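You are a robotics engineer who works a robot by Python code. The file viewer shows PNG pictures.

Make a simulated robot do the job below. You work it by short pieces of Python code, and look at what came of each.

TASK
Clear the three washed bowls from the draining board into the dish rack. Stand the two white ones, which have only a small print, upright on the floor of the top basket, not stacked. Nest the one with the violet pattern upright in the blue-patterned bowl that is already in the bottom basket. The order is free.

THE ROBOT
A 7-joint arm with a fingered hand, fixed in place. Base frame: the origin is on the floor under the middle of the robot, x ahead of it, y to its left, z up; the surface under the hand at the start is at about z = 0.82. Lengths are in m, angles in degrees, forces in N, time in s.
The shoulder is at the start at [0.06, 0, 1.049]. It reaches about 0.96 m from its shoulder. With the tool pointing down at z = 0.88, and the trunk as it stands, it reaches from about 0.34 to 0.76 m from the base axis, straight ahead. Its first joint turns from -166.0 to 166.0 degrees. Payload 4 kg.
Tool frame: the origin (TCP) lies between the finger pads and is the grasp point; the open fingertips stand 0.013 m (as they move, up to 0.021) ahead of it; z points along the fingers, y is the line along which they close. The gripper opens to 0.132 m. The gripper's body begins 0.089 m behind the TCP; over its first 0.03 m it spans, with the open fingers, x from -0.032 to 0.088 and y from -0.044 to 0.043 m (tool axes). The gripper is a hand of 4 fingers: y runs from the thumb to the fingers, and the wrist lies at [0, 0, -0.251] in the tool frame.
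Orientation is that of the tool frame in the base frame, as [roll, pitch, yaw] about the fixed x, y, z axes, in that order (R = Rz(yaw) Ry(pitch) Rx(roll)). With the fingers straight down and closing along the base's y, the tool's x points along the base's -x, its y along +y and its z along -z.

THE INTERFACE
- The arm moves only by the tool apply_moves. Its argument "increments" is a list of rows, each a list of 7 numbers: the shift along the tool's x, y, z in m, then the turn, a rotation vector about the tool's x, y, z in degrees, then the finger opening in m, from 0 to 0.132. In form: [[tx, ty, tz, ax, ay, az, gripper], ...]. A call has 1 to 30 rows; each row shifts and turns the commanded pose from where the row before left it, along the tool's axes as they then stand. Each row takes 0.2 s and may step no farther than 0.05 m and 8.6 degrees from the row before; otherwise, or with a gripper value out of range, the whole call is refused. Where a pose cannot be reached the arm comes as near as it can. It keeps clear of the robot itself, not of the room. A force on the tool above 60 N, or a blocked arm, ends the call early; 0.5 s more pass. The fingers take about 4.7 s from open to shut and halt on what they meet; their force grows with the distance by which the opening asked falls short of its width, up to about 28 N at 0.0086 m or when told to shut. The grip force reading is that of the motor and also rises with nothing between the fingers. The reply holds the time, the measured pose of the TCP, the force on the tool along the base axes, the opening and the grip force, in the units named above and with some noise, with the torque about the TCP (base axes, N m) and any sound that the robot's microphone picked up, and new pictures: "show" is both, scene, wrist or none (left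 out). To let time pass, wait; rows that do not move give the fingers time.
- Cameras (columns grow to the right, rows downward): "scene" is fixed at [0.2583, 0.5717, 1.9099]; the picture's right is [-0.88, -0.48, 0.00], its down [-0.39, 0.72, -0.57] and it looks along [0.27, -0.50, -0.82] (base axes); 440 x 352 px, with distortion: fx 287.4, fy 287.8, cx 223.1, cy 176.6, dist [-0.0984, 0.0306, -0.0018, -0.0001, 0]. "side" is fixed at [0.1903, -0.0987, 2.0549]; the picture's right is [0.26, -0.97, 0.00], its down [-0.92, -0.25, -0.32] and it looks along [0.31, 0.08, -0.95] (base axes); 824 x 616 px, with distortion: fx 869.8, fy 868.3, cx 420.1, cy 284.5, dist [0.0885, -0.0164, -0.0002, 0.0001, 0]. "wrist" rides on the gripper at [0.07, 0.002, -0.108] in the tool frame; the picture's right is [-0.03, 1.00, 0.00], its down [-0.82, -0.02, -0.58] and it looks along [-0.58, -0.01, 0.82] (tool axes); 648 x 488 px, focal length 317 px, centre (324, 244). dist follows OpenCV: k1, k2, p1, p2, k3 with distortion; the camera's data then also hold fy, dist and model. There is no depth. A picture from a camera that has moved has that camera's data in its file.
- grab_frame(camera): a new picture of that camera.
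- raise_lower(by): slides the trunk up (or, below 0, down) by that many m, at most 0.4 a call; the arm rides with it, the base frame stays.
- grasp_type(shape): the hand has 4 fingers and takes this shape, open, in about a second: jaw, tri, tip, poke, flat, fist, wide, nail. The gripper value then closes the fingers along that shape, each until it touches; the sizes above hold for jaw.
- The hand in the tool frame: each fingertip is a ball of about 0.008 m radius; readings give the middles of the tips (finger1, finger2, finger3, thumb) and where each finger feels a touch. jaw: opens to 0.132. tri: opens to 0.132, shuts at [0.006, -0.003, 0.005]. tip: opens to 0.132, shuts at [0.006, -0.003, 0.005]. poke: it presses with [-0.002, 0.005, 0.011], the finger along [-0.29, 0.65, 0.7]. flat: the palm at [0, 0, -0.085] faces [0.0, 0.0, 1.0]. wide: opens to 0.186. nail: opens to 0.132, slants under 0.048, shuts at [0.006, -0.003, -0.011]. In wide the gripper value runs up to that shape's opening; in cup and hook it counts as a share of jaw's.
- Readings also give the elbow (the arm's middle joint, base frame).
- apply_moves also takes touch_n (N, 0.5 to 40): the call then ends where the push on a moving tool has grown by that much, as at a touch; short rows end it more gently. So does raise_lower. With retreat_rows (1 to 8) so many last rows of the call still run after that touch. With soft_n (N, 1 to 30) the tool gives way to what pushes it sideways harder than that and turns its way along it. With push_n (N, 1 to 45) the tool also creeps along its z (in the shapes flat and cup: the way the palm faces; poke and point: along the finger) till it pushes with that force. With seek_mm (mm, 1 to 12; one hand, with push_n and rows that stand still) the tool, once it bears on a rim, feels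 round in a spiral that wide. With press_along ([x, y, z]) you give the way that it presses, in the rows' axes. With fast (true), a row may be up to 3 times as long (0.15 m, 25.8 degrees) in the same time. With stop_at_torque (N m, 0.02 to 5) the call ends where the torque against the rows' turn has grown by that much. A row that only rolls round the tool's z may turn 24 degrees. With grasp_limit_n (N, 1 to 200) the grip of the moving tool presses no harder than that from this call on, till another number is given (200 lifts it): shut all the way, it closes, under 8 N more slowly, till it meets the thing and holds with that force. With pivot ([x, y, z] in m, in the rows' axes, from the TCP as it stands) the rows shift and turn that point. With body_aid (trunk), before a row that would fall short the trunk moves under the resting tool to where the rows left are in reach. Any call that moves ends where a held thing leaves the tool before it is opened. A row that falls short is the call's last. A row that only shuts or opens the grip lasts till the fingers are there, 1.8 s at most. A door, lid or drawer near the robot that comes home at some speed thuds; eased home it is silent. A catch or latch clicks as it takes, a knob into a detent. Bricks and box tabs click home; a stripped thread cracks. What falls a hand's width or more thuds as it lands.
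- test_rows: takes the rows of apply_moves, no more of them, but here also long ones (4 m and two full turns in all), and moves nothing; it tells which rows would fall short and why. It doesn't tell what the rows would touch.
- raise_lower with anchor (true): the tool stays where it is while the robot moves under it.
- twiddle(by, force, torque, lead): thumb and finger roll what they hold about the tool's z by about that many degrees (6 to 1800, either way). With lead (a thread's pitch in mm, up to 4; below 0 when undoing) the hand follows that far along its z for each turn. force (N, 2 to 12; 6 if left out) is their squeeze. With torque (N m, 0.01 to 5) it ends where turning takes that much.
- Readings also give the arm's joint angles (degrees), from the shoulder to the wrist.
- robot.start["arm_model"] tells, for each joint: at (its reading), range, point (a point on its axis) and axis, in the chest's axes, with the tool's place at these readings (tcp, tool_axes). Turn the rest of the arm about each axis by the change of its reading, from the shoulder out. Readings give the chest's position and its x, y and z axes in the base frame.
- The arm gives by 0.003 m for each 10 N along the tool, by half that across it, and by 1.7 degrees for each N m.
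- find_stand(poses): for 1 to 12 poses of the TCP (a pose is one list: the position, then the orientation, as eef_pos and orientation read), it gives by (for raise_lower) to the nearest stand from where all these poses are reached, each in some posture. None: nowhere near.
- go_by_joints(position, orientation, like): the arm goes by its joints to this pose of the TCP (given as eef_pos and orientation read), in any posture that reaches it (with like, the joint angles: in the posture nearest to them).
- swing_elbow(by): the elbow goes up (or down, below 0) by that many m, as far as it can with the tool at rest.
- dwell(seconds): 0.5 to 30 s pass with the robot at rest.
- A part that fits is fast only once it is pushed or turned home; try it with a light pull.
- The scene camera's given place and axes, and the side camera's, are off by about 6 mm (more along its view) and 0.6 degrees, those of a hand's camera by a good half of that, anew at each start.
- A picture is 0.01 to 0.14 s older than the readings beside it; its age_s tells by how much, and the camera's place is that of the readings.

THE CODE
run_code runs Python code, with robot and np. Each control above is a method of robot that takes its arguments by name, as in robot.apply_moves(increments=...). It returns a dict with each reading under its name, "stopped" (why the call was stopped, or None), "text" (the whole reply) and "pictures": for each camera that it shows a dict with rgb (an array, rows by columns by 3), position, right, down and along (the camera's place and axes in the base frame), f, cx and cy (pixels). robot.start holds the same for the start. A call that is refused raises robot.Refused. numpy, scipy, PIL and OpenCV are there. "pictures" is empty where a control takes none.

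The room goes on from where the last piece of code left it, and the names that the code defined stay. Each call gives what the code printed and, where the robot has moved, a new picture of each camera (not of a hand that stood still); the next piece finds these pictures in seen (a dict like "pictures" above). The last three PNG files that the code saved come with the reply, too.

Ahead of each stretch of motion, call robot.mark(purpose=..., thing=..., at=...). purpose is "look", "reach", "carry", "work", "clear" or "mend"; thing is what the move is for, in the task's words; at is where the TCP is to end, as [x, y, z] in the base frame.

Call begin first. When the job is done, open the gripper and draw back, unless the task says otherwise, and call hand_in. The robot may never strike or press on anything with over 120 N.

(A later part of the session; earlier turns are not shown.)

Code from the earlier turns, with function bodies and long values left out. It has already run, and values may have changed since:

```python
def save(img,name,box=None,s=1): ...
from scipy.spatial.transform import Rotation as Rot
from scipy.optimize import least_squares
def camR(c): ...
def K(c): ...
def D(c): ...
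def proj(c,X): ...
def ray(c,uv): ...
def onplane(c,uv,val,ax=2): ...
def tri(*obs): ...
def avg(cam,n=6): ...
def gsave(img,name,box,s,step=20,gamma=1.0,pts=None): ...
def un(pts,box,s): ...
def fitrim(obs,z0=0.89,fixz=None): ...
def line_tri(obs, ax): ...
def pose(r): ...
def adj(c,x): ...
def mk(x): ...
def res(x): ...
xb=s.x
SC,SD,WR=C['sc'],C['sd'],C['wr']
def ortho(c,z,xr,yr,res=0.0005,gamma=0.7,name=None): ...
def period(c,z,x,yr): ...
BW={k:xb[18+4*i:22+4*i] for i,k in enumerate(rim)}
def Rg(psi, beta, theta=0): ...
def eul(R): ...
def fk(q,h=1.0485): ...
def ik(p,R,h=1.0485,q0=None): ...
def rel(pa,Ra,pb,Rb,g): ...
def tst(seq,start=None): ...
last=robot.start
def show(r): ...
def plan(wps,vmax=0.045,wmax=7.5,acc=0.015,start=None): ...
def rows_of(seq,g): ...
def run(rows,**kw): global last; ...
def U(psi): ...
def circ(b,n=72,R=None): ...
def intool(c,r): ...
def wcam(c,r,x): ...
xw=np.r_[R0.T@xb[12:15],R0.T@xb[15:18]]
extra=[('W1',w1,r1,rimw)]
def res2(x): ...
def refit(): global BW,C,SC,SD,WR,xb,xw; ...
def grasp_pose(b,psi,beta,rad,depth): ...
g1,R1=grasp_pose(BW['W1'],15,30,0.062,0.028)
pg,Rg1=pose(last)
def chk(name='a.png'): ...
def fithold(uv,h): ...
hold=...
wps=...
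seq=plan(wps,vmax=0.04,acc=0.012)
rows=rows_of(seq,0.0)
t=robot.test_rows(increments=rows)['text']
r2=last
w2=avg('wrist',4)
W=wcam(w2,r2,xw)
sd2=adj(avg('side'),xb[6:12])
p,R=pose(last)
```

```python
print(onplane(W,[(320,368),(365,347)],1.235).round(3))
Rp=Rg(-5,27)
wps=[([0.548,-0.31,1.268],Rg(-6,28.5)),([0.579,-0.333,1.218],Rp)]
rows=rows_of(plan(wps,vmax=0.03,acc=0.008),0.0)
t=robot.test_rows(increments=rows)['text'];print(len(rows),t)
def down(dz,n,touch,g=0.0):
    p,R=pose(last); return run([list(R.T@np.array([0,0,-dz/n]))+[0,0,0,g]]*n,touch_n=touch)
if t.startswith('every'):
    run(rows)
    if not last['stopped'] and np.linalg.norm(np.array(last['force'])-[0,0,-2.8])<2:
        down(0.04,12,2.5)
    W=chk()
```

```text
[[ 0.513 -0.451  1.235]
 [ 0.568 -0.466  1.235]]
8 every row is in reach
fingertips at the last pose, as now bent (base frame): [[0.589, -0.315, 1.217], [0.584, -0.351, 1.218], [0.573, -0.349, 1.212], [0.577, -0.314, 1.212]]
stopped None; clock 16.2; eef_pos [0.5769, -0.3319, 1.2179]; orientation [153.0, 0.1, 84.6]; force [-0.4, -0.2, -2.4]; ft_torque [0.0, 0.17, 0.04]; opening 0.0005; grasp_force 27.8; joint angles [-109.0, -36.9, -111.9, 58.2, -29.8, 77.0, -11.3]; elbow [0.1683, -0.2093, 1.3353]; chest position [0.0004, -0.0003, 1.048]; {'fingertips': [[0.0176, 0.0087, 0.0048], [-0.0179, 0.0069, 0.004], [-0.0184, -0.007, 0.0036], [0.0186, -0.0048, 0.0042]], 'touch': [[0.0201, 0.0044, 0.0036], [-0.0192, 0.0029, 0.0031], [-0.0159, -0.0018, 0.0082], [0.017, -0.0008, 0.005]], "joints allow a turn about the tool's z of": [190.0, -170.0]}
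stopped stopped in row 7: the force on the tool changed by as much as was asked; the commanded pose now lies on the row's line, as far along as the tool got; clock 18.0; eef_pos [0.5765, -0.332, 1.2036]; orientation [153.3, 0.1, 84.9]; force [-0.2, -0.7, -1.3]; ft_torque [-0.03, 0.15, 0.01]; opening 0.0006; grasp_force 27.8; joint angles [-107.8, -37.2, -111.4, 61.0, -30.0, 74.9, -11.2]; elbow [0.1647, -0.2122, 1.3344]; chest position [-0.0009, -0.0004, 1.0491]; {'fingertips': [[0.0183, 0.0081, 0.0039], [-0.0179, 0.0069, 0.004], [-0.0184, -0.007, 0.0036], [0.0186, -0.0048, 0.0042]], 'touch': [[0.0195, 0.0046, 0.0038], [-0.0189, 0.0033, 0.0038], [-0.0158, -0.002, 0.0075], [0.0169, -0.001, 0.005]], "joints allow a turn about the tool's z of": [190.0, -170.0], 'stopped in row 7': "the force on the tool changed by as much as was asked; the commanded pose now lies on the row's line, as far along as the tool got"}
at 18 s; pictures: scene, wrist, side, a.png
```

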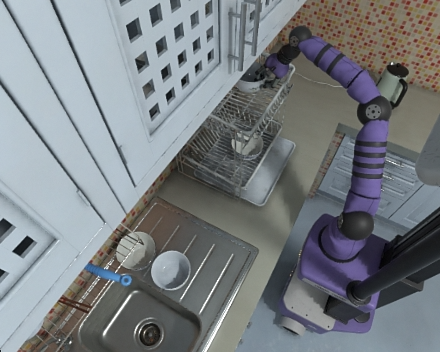

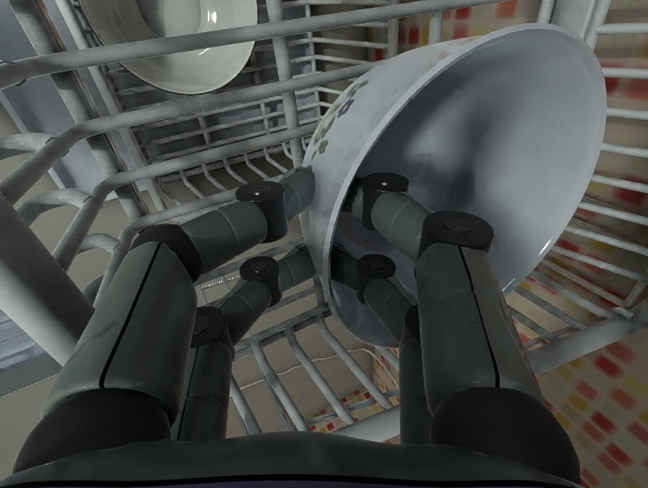

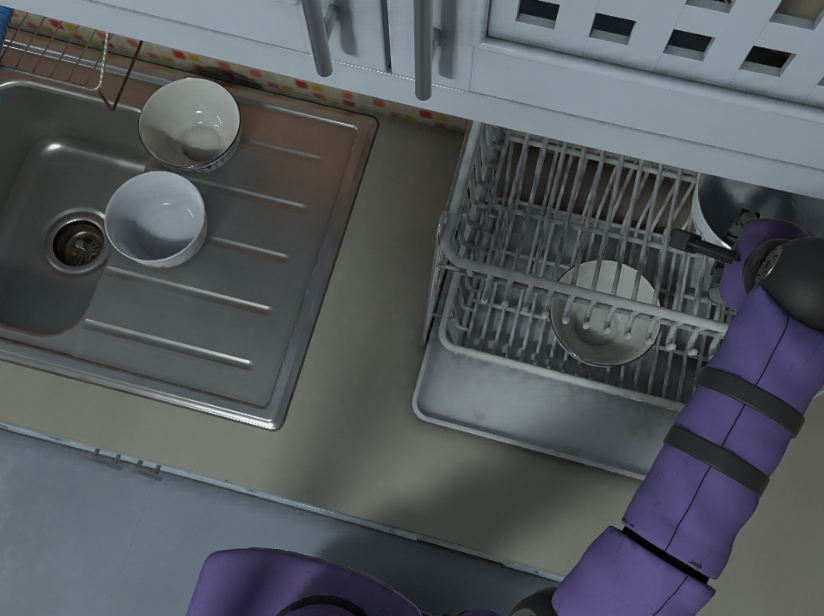

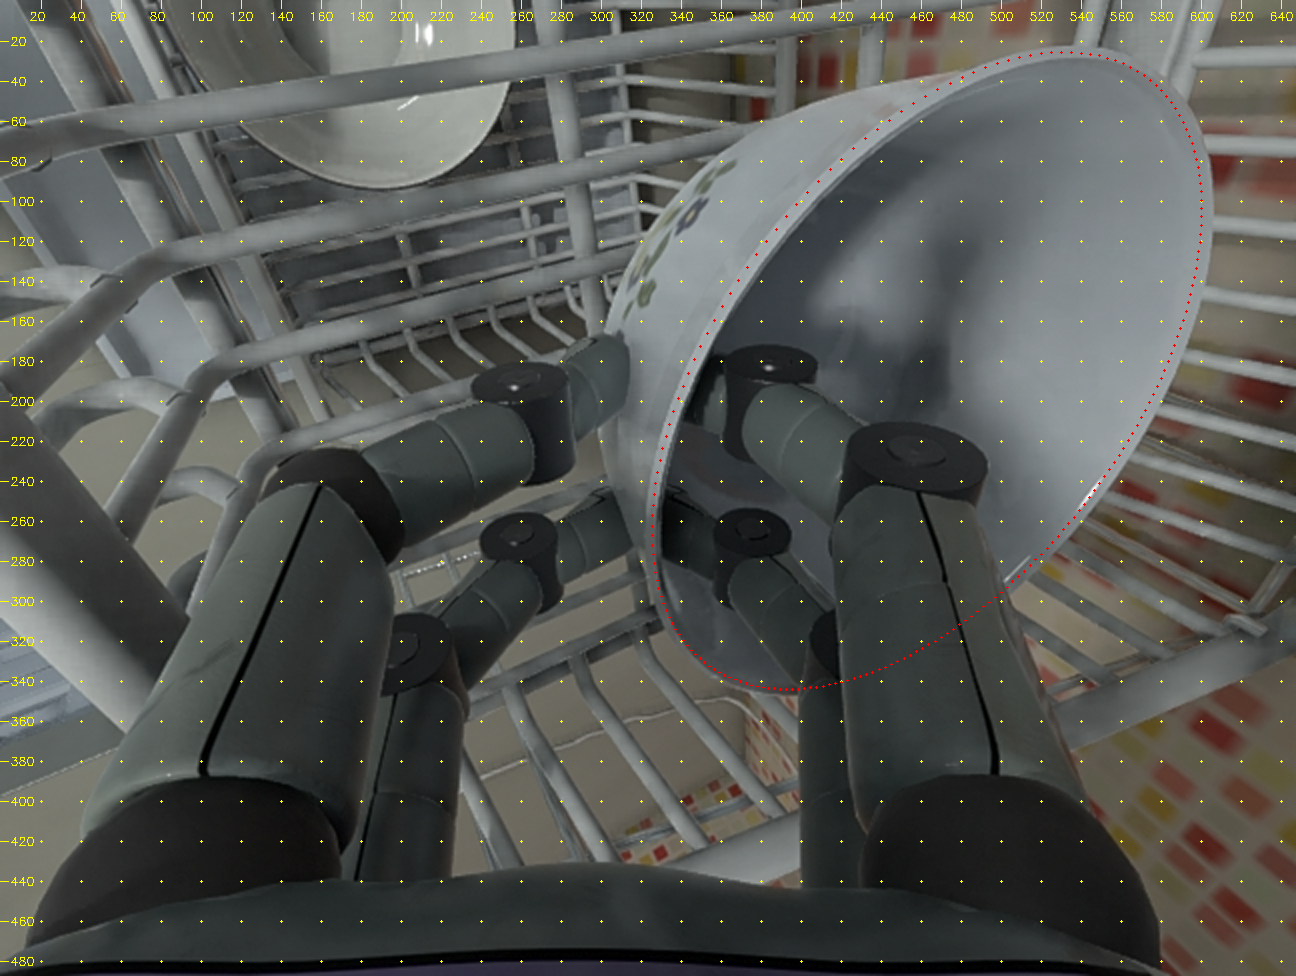

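```python
robot.mark(purpose='clear',thing='first white bowl',at=[0.52,-0.30,1.29])
run([[0,0,0,0,0,0,0.028]])
W=chk()
```

```text
stopped None; clock 20.0; eef_pos [0.5778, -0.3323, 1.2039]; orientation [153.1, 0.1, 84.9]; force [-0.6, 0.6, 0.6]; ft_torque [-0.02, 0.02, 0.04]; opening 0.0275; grasp_force 0.1; joint angles [-107.7, -37.2, -111.3, 61.2, -30.0, 74.6, -11.2]; elbow [0.1647, -0.2122, 1.3344]; chest position [-0.0009, -0.0003, 1.0492]; {'mean force': [0.26, -0.41, 0.34], 'fingertips': [[0.0182, 0.0228, 0.0054], [-0.0179, 0.0219, 0.005], [-0.0173, -0.0207, 0.0045], [0.0191, -0.0222, 0.0045]], "joints allow a turn about the tool's z of": [190.0, -170.0]}
at 20 s; pictures: scene, wrist, side, a.png
```

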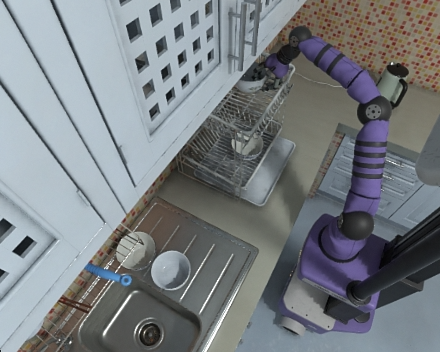

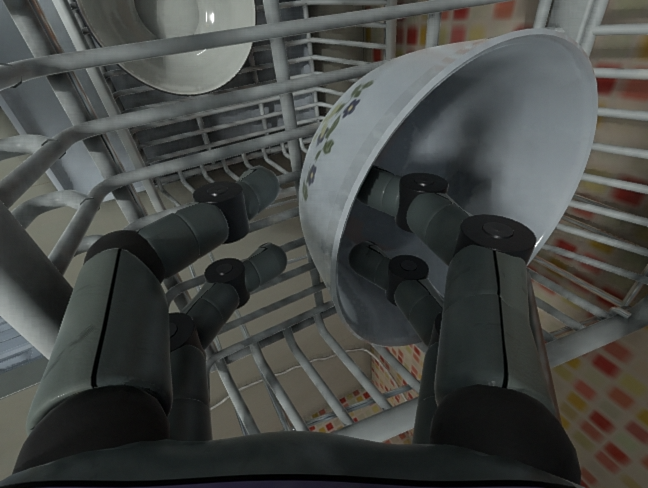

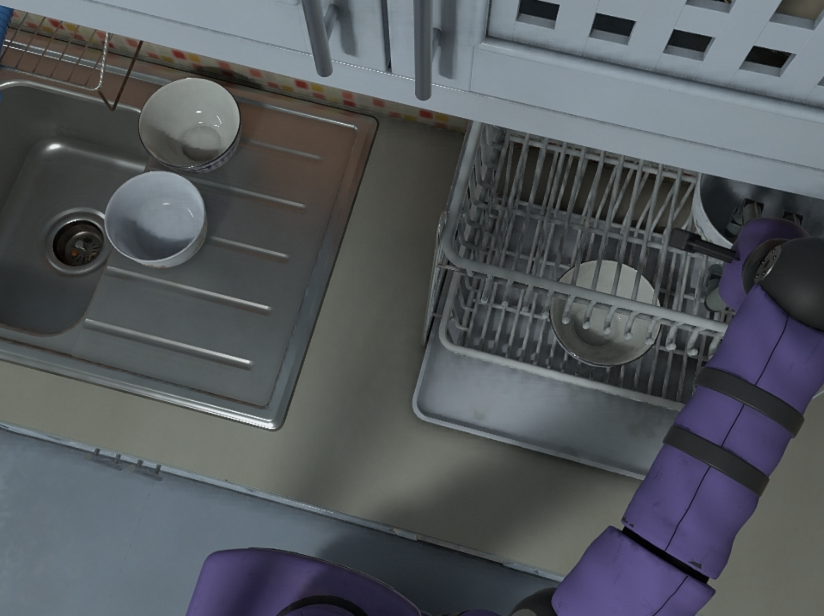

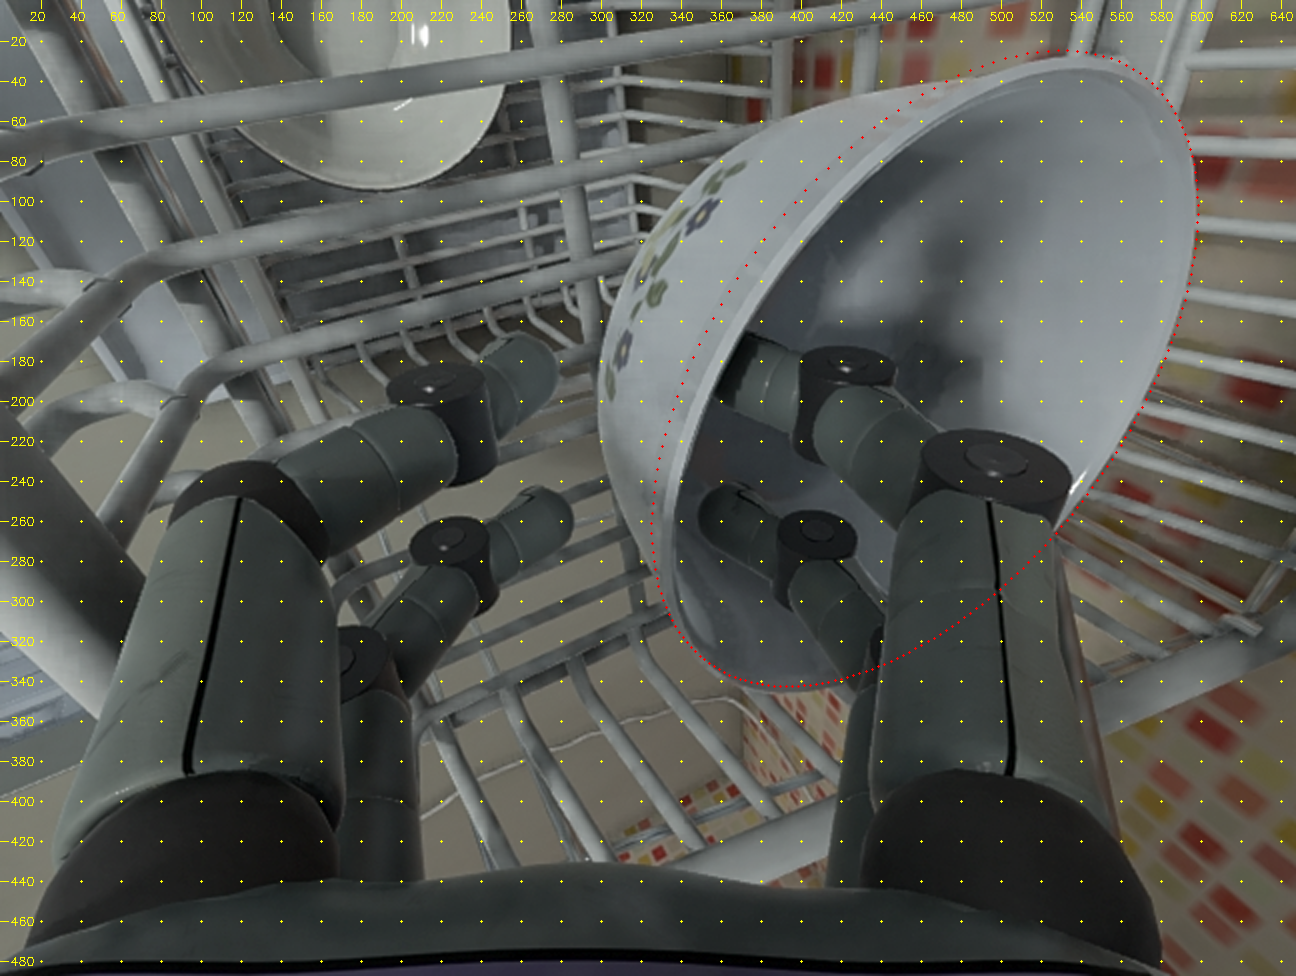

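```python
h=fithold(un([(663,540),(682,440),(720,360),(780,255),(870,155),(970,88),(1070,55),(1140,75),(1185,135),(1197,205),(1175,340),(1110,460),(680,625),(725,677),(790,694)],(0,0),2),hold)
p,R=pose(last); placed1=p+R@h['c']; print(placed1,R@h['R'][:,2])
g2,R2=grasp_pose(BW['W2'],28,30,0.062,0.028)
wps=[([0.567,-0.331,1.243],Rg(-5,28)),([0.52,-0.30,1.288],Rg(-5,29)),([0.47,-0.10,1.30],Rg(2,29)),([0.47,0.10,1.25],Rg(12,28)),([0.485,0.33,1.03],Rg(26,28)),(g2+[-0.014,-0.007,0.055],R2),(g2,R2)]
seq=plan(wps,vmax=0.046,acc=0.011); g=np.full(len(seq)-1,0.036); g[:5]=0.028; rows=rows_of(seq,g)
t=robot.test_rows(increments=rows)['text'];print(len(rows),t)
if t.startswith('every'):
    robot.mark(purpose='reach',thing='second white bowl',at=g2.tolist())
    run(rows)
    p,R=pose(last); hold={'c':R.T@(BW['W2'][:3]-p),'R':R.T,'r':BW['W2'][3]}; W=chk()
```

```text
c [-0.0014  0.0683  0.0081] [-0.0025  0.0697  0.0072] beta for level 26.4 side 0.2 0.0005222258671770391
[ 0.64278066 -0.34059203  1.22901357] [-0.0084661   0.00563447  0.99994829]
26 every row is in reach
fingertips at the last pose, as now bent (base frame): [[0.521, 0.398, 0.881], [0.537, 0.366, 0.88], [0.504, 0.348, 0.858], [0.486, 0.381, 0.858]]
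stopped None; clock 25.7; eef_pos [0.5095, 0.3712, 0.8733]; orientation [150.0, 0.1, 117.7]; force [0.4, 0.0, 0.0]; ft_torque [0.0, -0.01, -0.01]; opening 0.0356; grasp_force 0.1; joint angles [-55.0, 34.6, -15.8, 110.1, 5.7, 7.3, 11.0]; elbow [0.2078, 0.1899, 1.3331]; chest position [-0.0, -0.0004, 1.0484]; {'fingertips': [[0.0179, 0.0257, 0.0063], [-0.0178, 0.0263, 0.0054], [-0.0182, -0.0268, 0.0051], [0.019, -0.026, 0.0045]], "joints allow a turn about the tool's z of": [220.0, -250.0]}
at 26 s; pictures: scene, wrist, side, a.png
```

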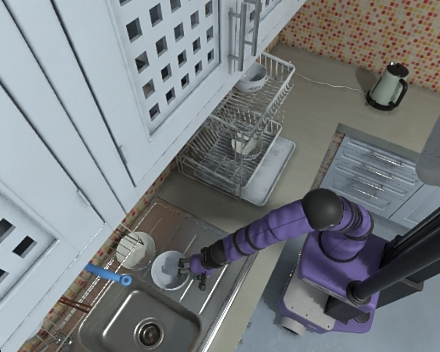

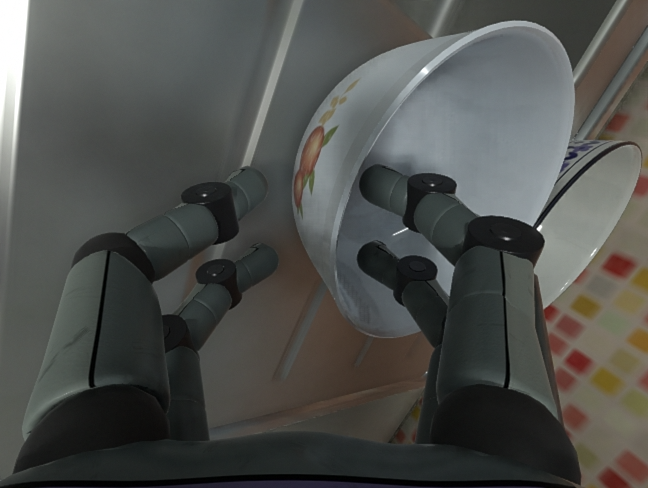

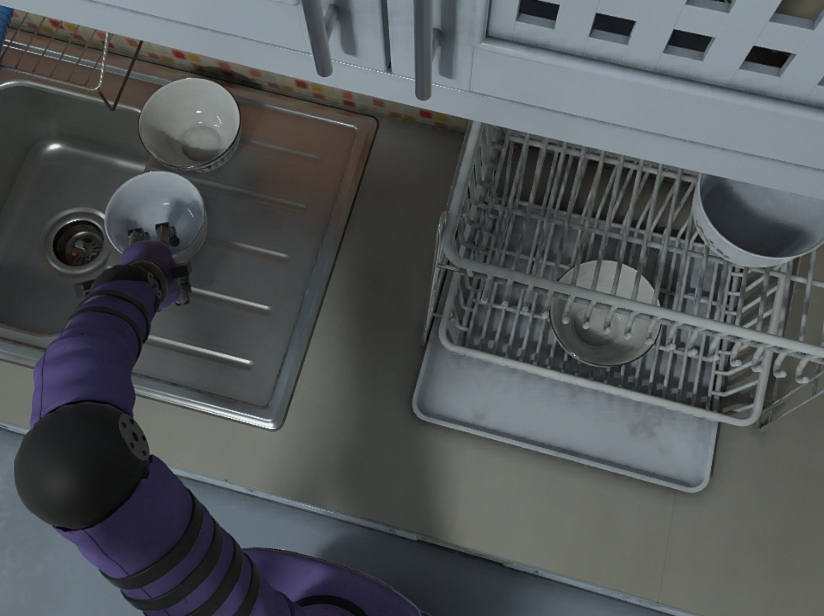

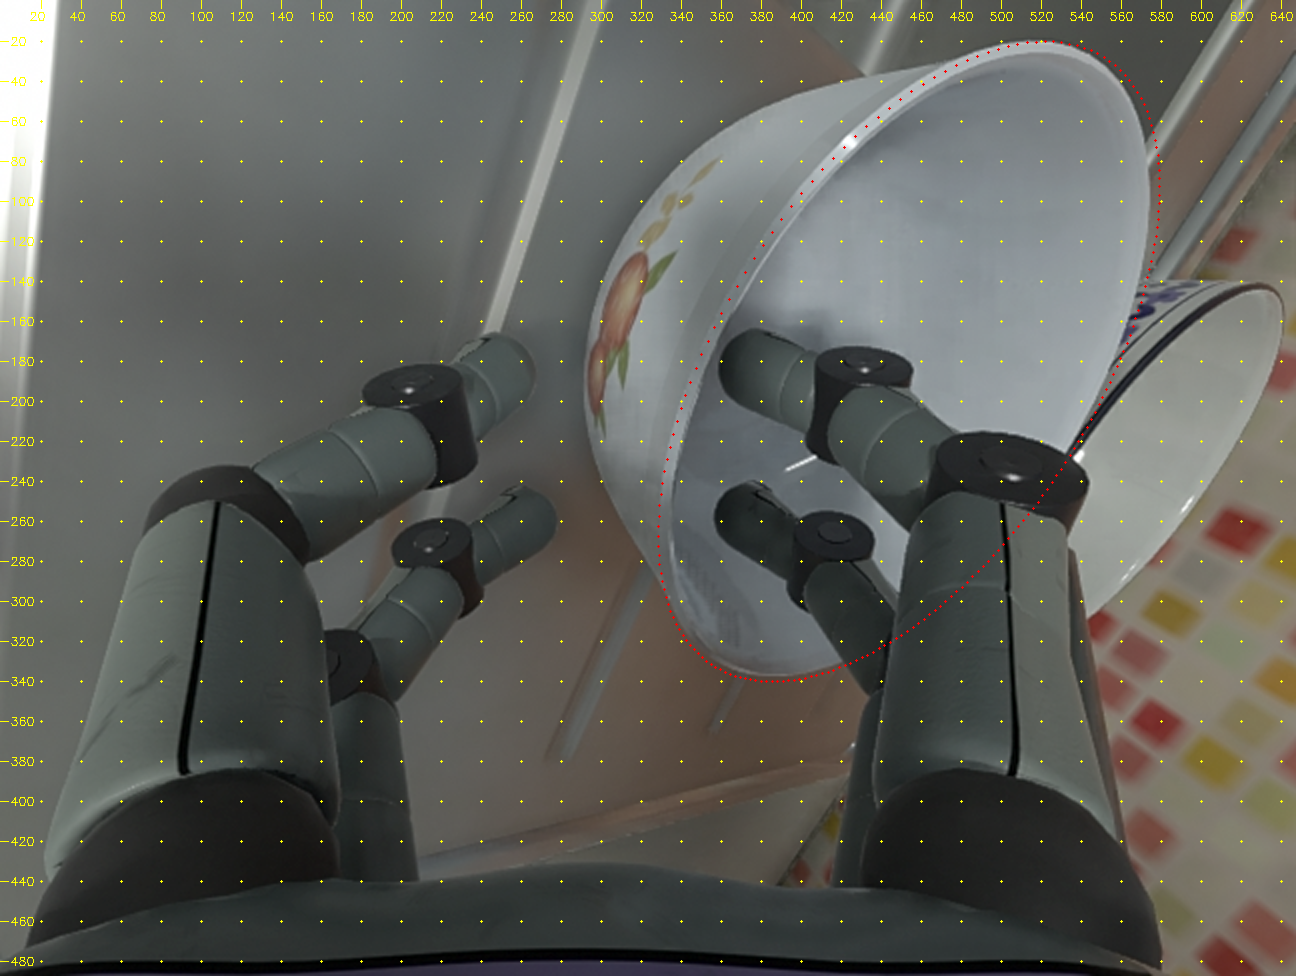

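```python
r3=last; w3=avg('wrist',3)
run([[0,0,0,0,0,0,0.0]]*2)
W=chk()
```

```text
stopped None; clock 28.2; eef_pos [0.5098, 0.3707, 0.8733]; orientation [150.4, 0.0, 117.9]; force [0.6, -0.4, -0.4]; ft_torque [-0.05, 0.18, 0.02]; opening 0.0; grasp_force 27.9; joint angles [-54.9, 34.5, -15.7, 109.9, 5.7, 8.0, 10.9]; elbow [0.207, 0.1878, 1.3336]; chest position [0.0003, -0.0003, 1.0484]; {'mean force': [0.07, 0.03, 0.19], 'fingertips': [[0.0179, 0.0074, 0.0054], [-0.0175, 0.0054, 0.0053], [-0.0181, -0.0069, 0.0043], [0.0196, -0.0057, 0.0037]], 'touch': [[0.0198, 0.0031, 0.0043], [-0.0204, 0.002, 0.0036], [-0.0159, -0.0032, 0.0079], [0.0185, -0.001, 0.0046]], "joints allow a turn about the tool's z of": [220.0, -250.0]}
at 28 s; pictures: scene, wrist, side, a.png
```

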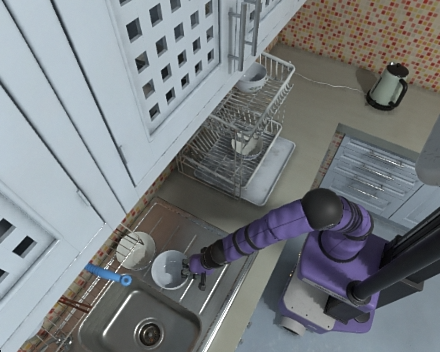

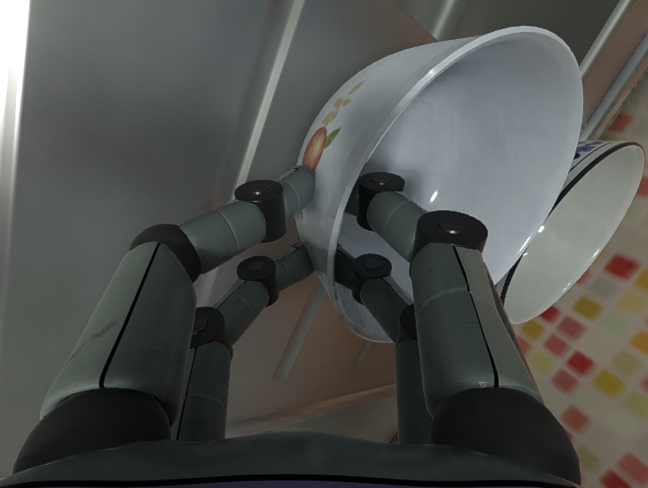

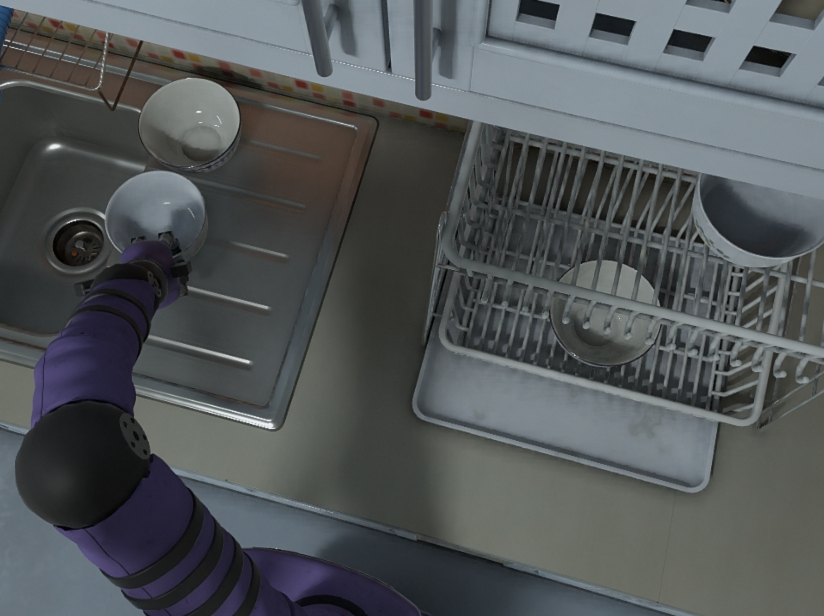

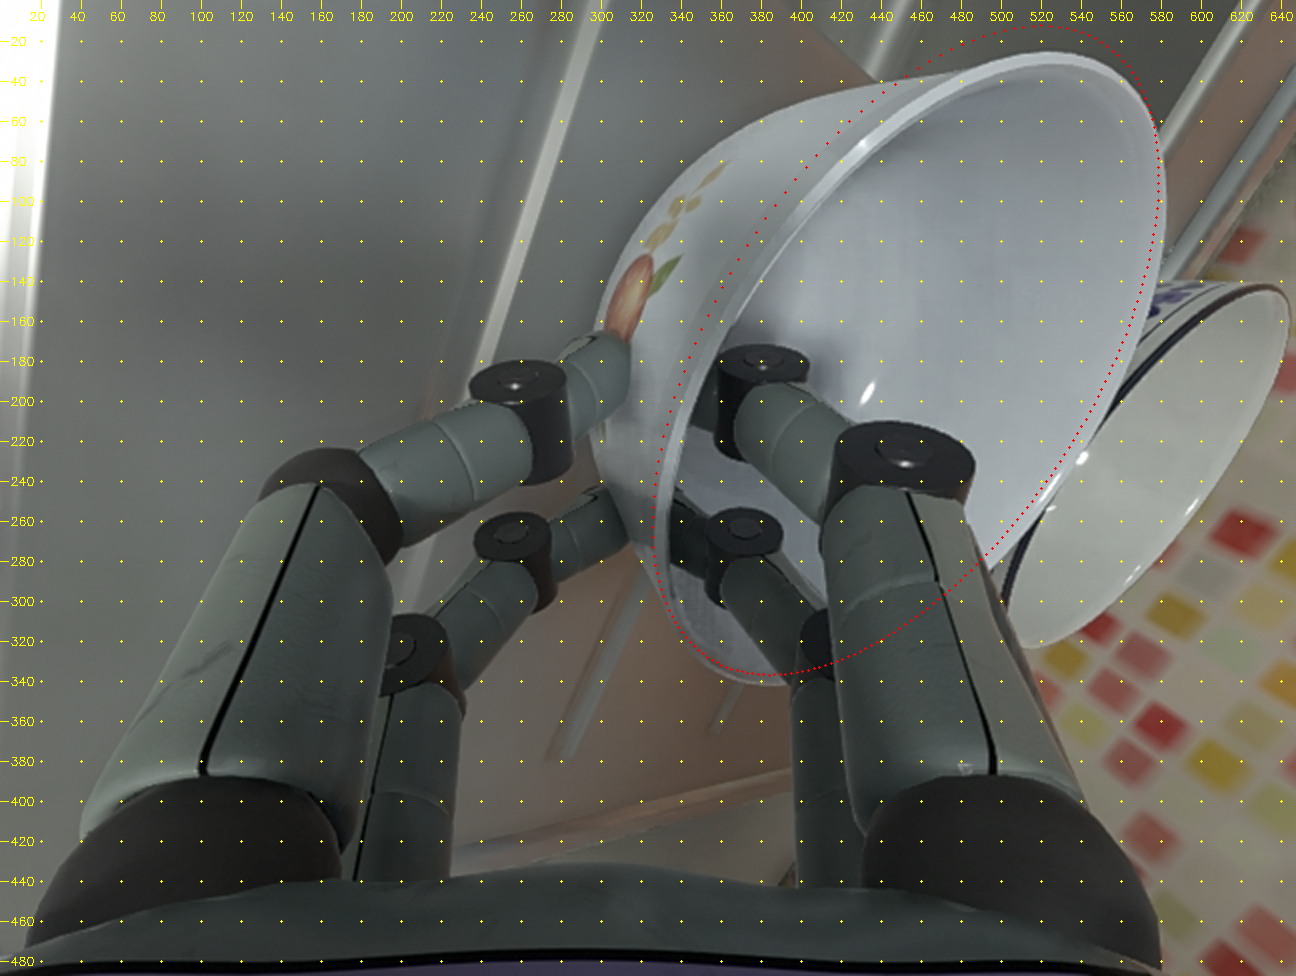

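```python
r4=last; w4=avg('wrist',3)
hold=fithold(un([(657,540),(668,440),(700,355),(765,245),(850,142),(955,75),(1045,51),(1115,73),(1155,130),(1166,205),(1143,340),(1085,455),(1000,548),(675,630),(720,674),(775,686)],(0,0),2),hold)
pg,_=pose(last); Rp=Rg(0,28)
wps=[(pg+[-0.008,-0.006,0.045],R2),([0.49,0.31,1.01],Rg(23,29)),([0.475,0.19,1.20],Rg(14,29)),([0.475,0.07,1.316],Rg(7,29)),([0.485,-0.05,1.324],Rg(2,29)),([0.512,-0.135,1.305],Rg(0,29)),([0.55,-0.161,1.268],Rg(0,28.5)),([0.579,-0.165,1.22],Rp)]
rows=rows_of(plan(wps,vmax=0.04,acc=0.008),0.0)
t=robot.test_rows(increments=rows)['text'];print(len(rows),t)
if t.startswith('every'):
    robot.mark(purpose='carry',thing='second white bowl',at=[0.579,-0.165,1.203])
    run(rows)
    if not last['stopped'] and np.linalg.norm(np.array(last['force'])-[0,0,-2.8])<2:
        down(0.03,10,2.5)
    W=chk()
```

```text
c [0.0006 0.067  0.0106] [-0.0029  0.0677  0.0096] beta for level 28.1 side -1.0 0.00146680998419168
27 every row is in reach
fingertips at the last pose, as now bent (base frame): [[0.586, -0.147, 1.217], [0.585, -0.183, 1.217], [0.574, -0.183, 1.211], [0.575, -0.146, 1.213]]
stopped None; clock 34.2; eef_pos [0.5768, -0.165, 1.218]; orientation [151.7, 0.0, 90.2]; force [-0.3, -1.1, -3.0]; ft_torque [-0.02, 0.19, -0.03]; opening 0.0; grasp_force 27.6; joint angles [-105.0, -21.3, -106.7, 80.4, -18.2, 64.9, -4.5]; elbow [0.1322, -0.1302, 1.3877]; chest position [-0.0001, 0.0007, 1.0483]; {'fingertips': [[0.0179, 0.0074, 0.0054], [-0.0175, 0.0054, 0.0053], [-0.0179, -0.007, 0.0047], [0.0177, -0.0064, 0.0036]], 'touch': [[0.0205, 0.0036, 0.0043], [-0.0201, 0.0017, 0.004], [-0.0158, -0.0036, 0.008], [0.0172, -0.0011, 0.0048]], "joints allow a turn about the tool's z of": [190.0, -190.0]}
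stopped stopped in row 7: the force on the tool changed by as much as was asked; the commanded pose now lies on the row's line, as far along as the tool got; clock 36.0; eef_pos [0.5773, -0.1657, 1.2048]; orientation [151.8, 0.1, 90.2]; force [-0.6, 0.1, -2.0]; ft_torque [0.04, 0.14, 0.0]; opening 0.0; grasp_force 28.1; joint angles [-104.1, -21.4, -106.4, 83.1, -18.5, 62.4, -4.2]; elbow [0.1289, -0.131, 1.3886]; chest position [-0.0001, 0.0007, 1.0483]; {'fingertips': [[0.0179, 0.0074, 0.0054], [-0.0175, 0.0054, 0.0053], [-0.0179, -0.007, 0.0047], [0.0177, -0.0064, 0.0036]], 'touch': [[0.0199, 0.003, 0.004], [-0.0197, 0.0021, 0.0038], [-0.0166, -0.0028, 0.0077], [0.0178, -0.0011, 0.0045]], "joints allow a turn about the tool's z of": [190.0, -200.0], 'stopped in row 7': "the force on the tool changed by as much as was asked; the commanded pose now lies on the row's line, as far along as the tool got"}
at 36 s; pictures: scene, wrist, side, a.png
```

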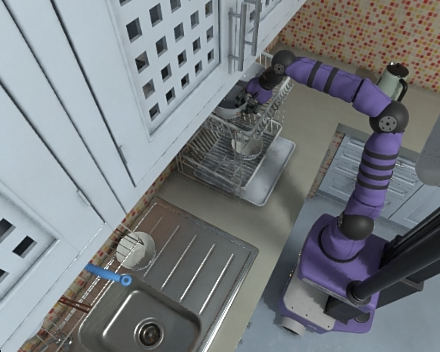

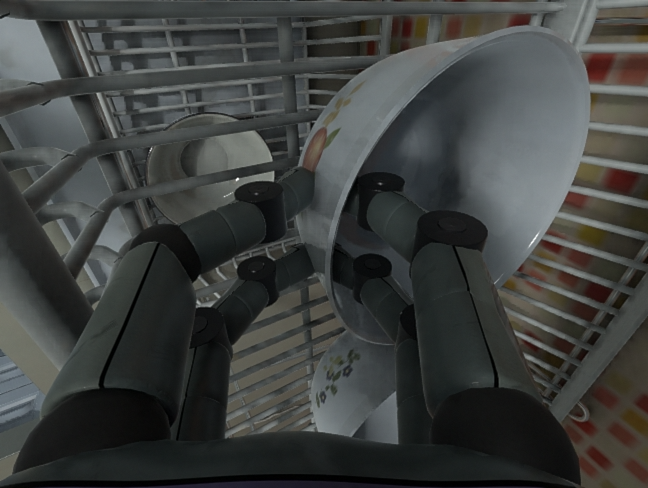

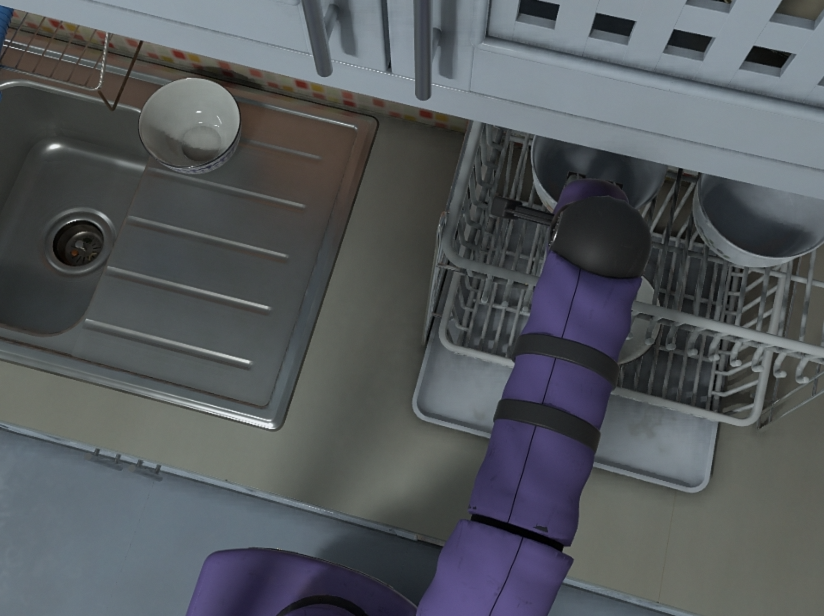

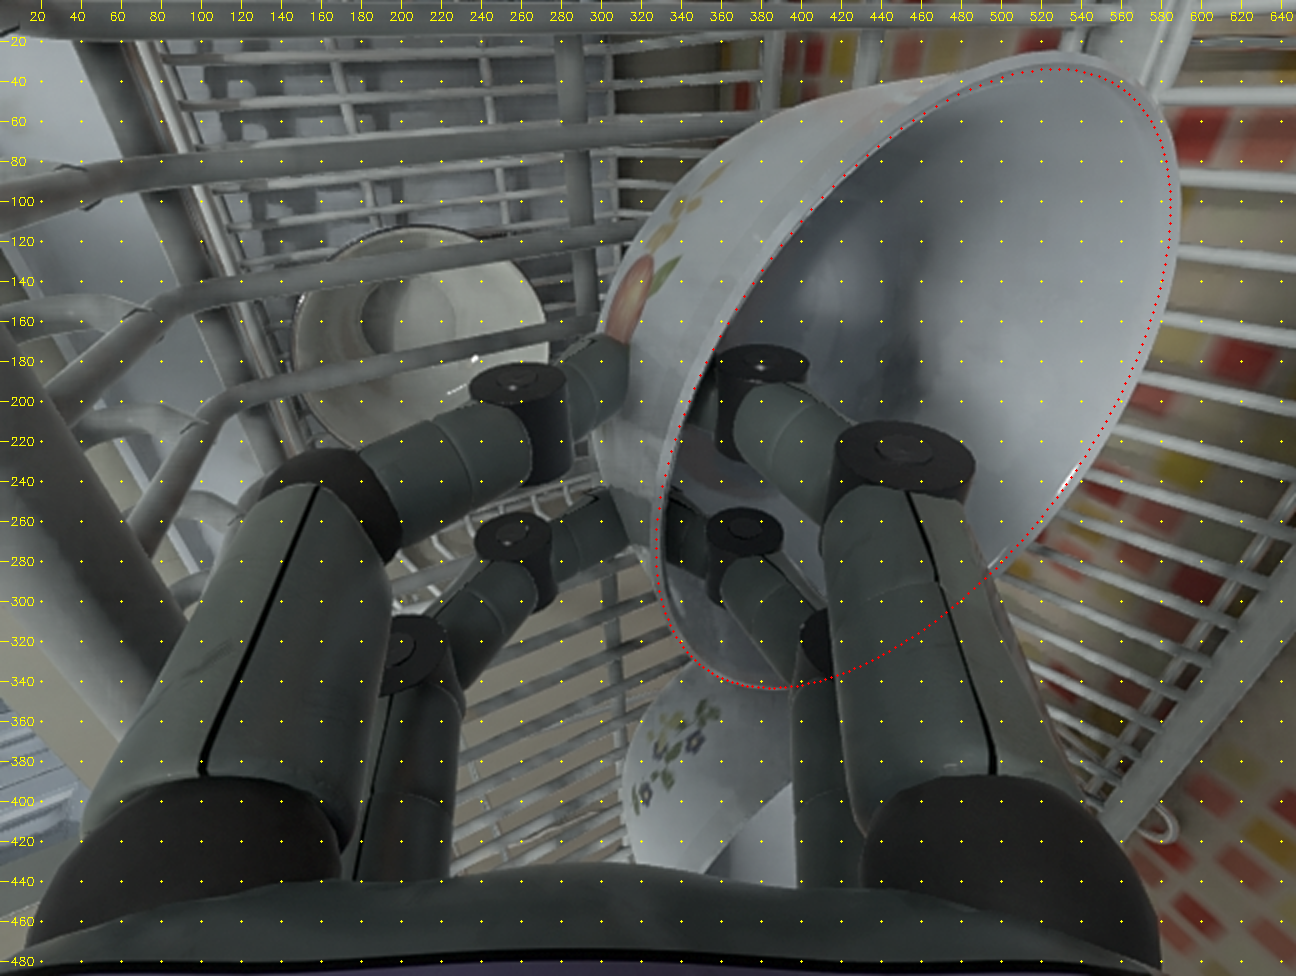

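```python
r5=last; w5=avg('wrist',3)
robot.mark(purpose='clear',thing='second white bowl',at=[0.52,-0.135,1.29])
run([[0,0,0,0,0,0,0.028]])
W=chk()
gsave(w4['rgb'],'b.png',(480,120,648,340),5,10,0.8,proj(wcam(w4,r4,xw),circ(BW['V'],200)))
gsave(w5['rgb'],'c.png',(130,90,300,250),6,10,0.7,proj(wcam(w5,r5,xw),circ(BW['B'],200)))
```

```text
stopped None; clock 38.2; eef_pos [0.5773, -0.1646, 1.2037]; orientation [151.9, 0.1, 90.2]; force [-0.7, -0.8, -0.7]; ft_torque [0.01, 0.01, 0.01]; opening 0.0287; grasp_force 0.1; joint angles [-104.1, -21.4, -106.3, 83.3, -18.5, 62.3, -4.2]; elbow [0.132, -0.1309, 1.3874]; chest position [0.0002, 0.0007, 1.0483]; {'mean force': [0.19, -0.03, -0.13], 'fingertips': [[0.0178, 0.0228, 0.0052], [-0.0189, 0.0213, 0.0046], [-0.0182, -0.0215, 0.0049], [0.019, -0.021, 0.0046]], "joints allow a turn about the tool's z of": [190.0, -200.0]}
at 38 s; pictures: scene, wrist, side, a.png, b.png, c.png
```

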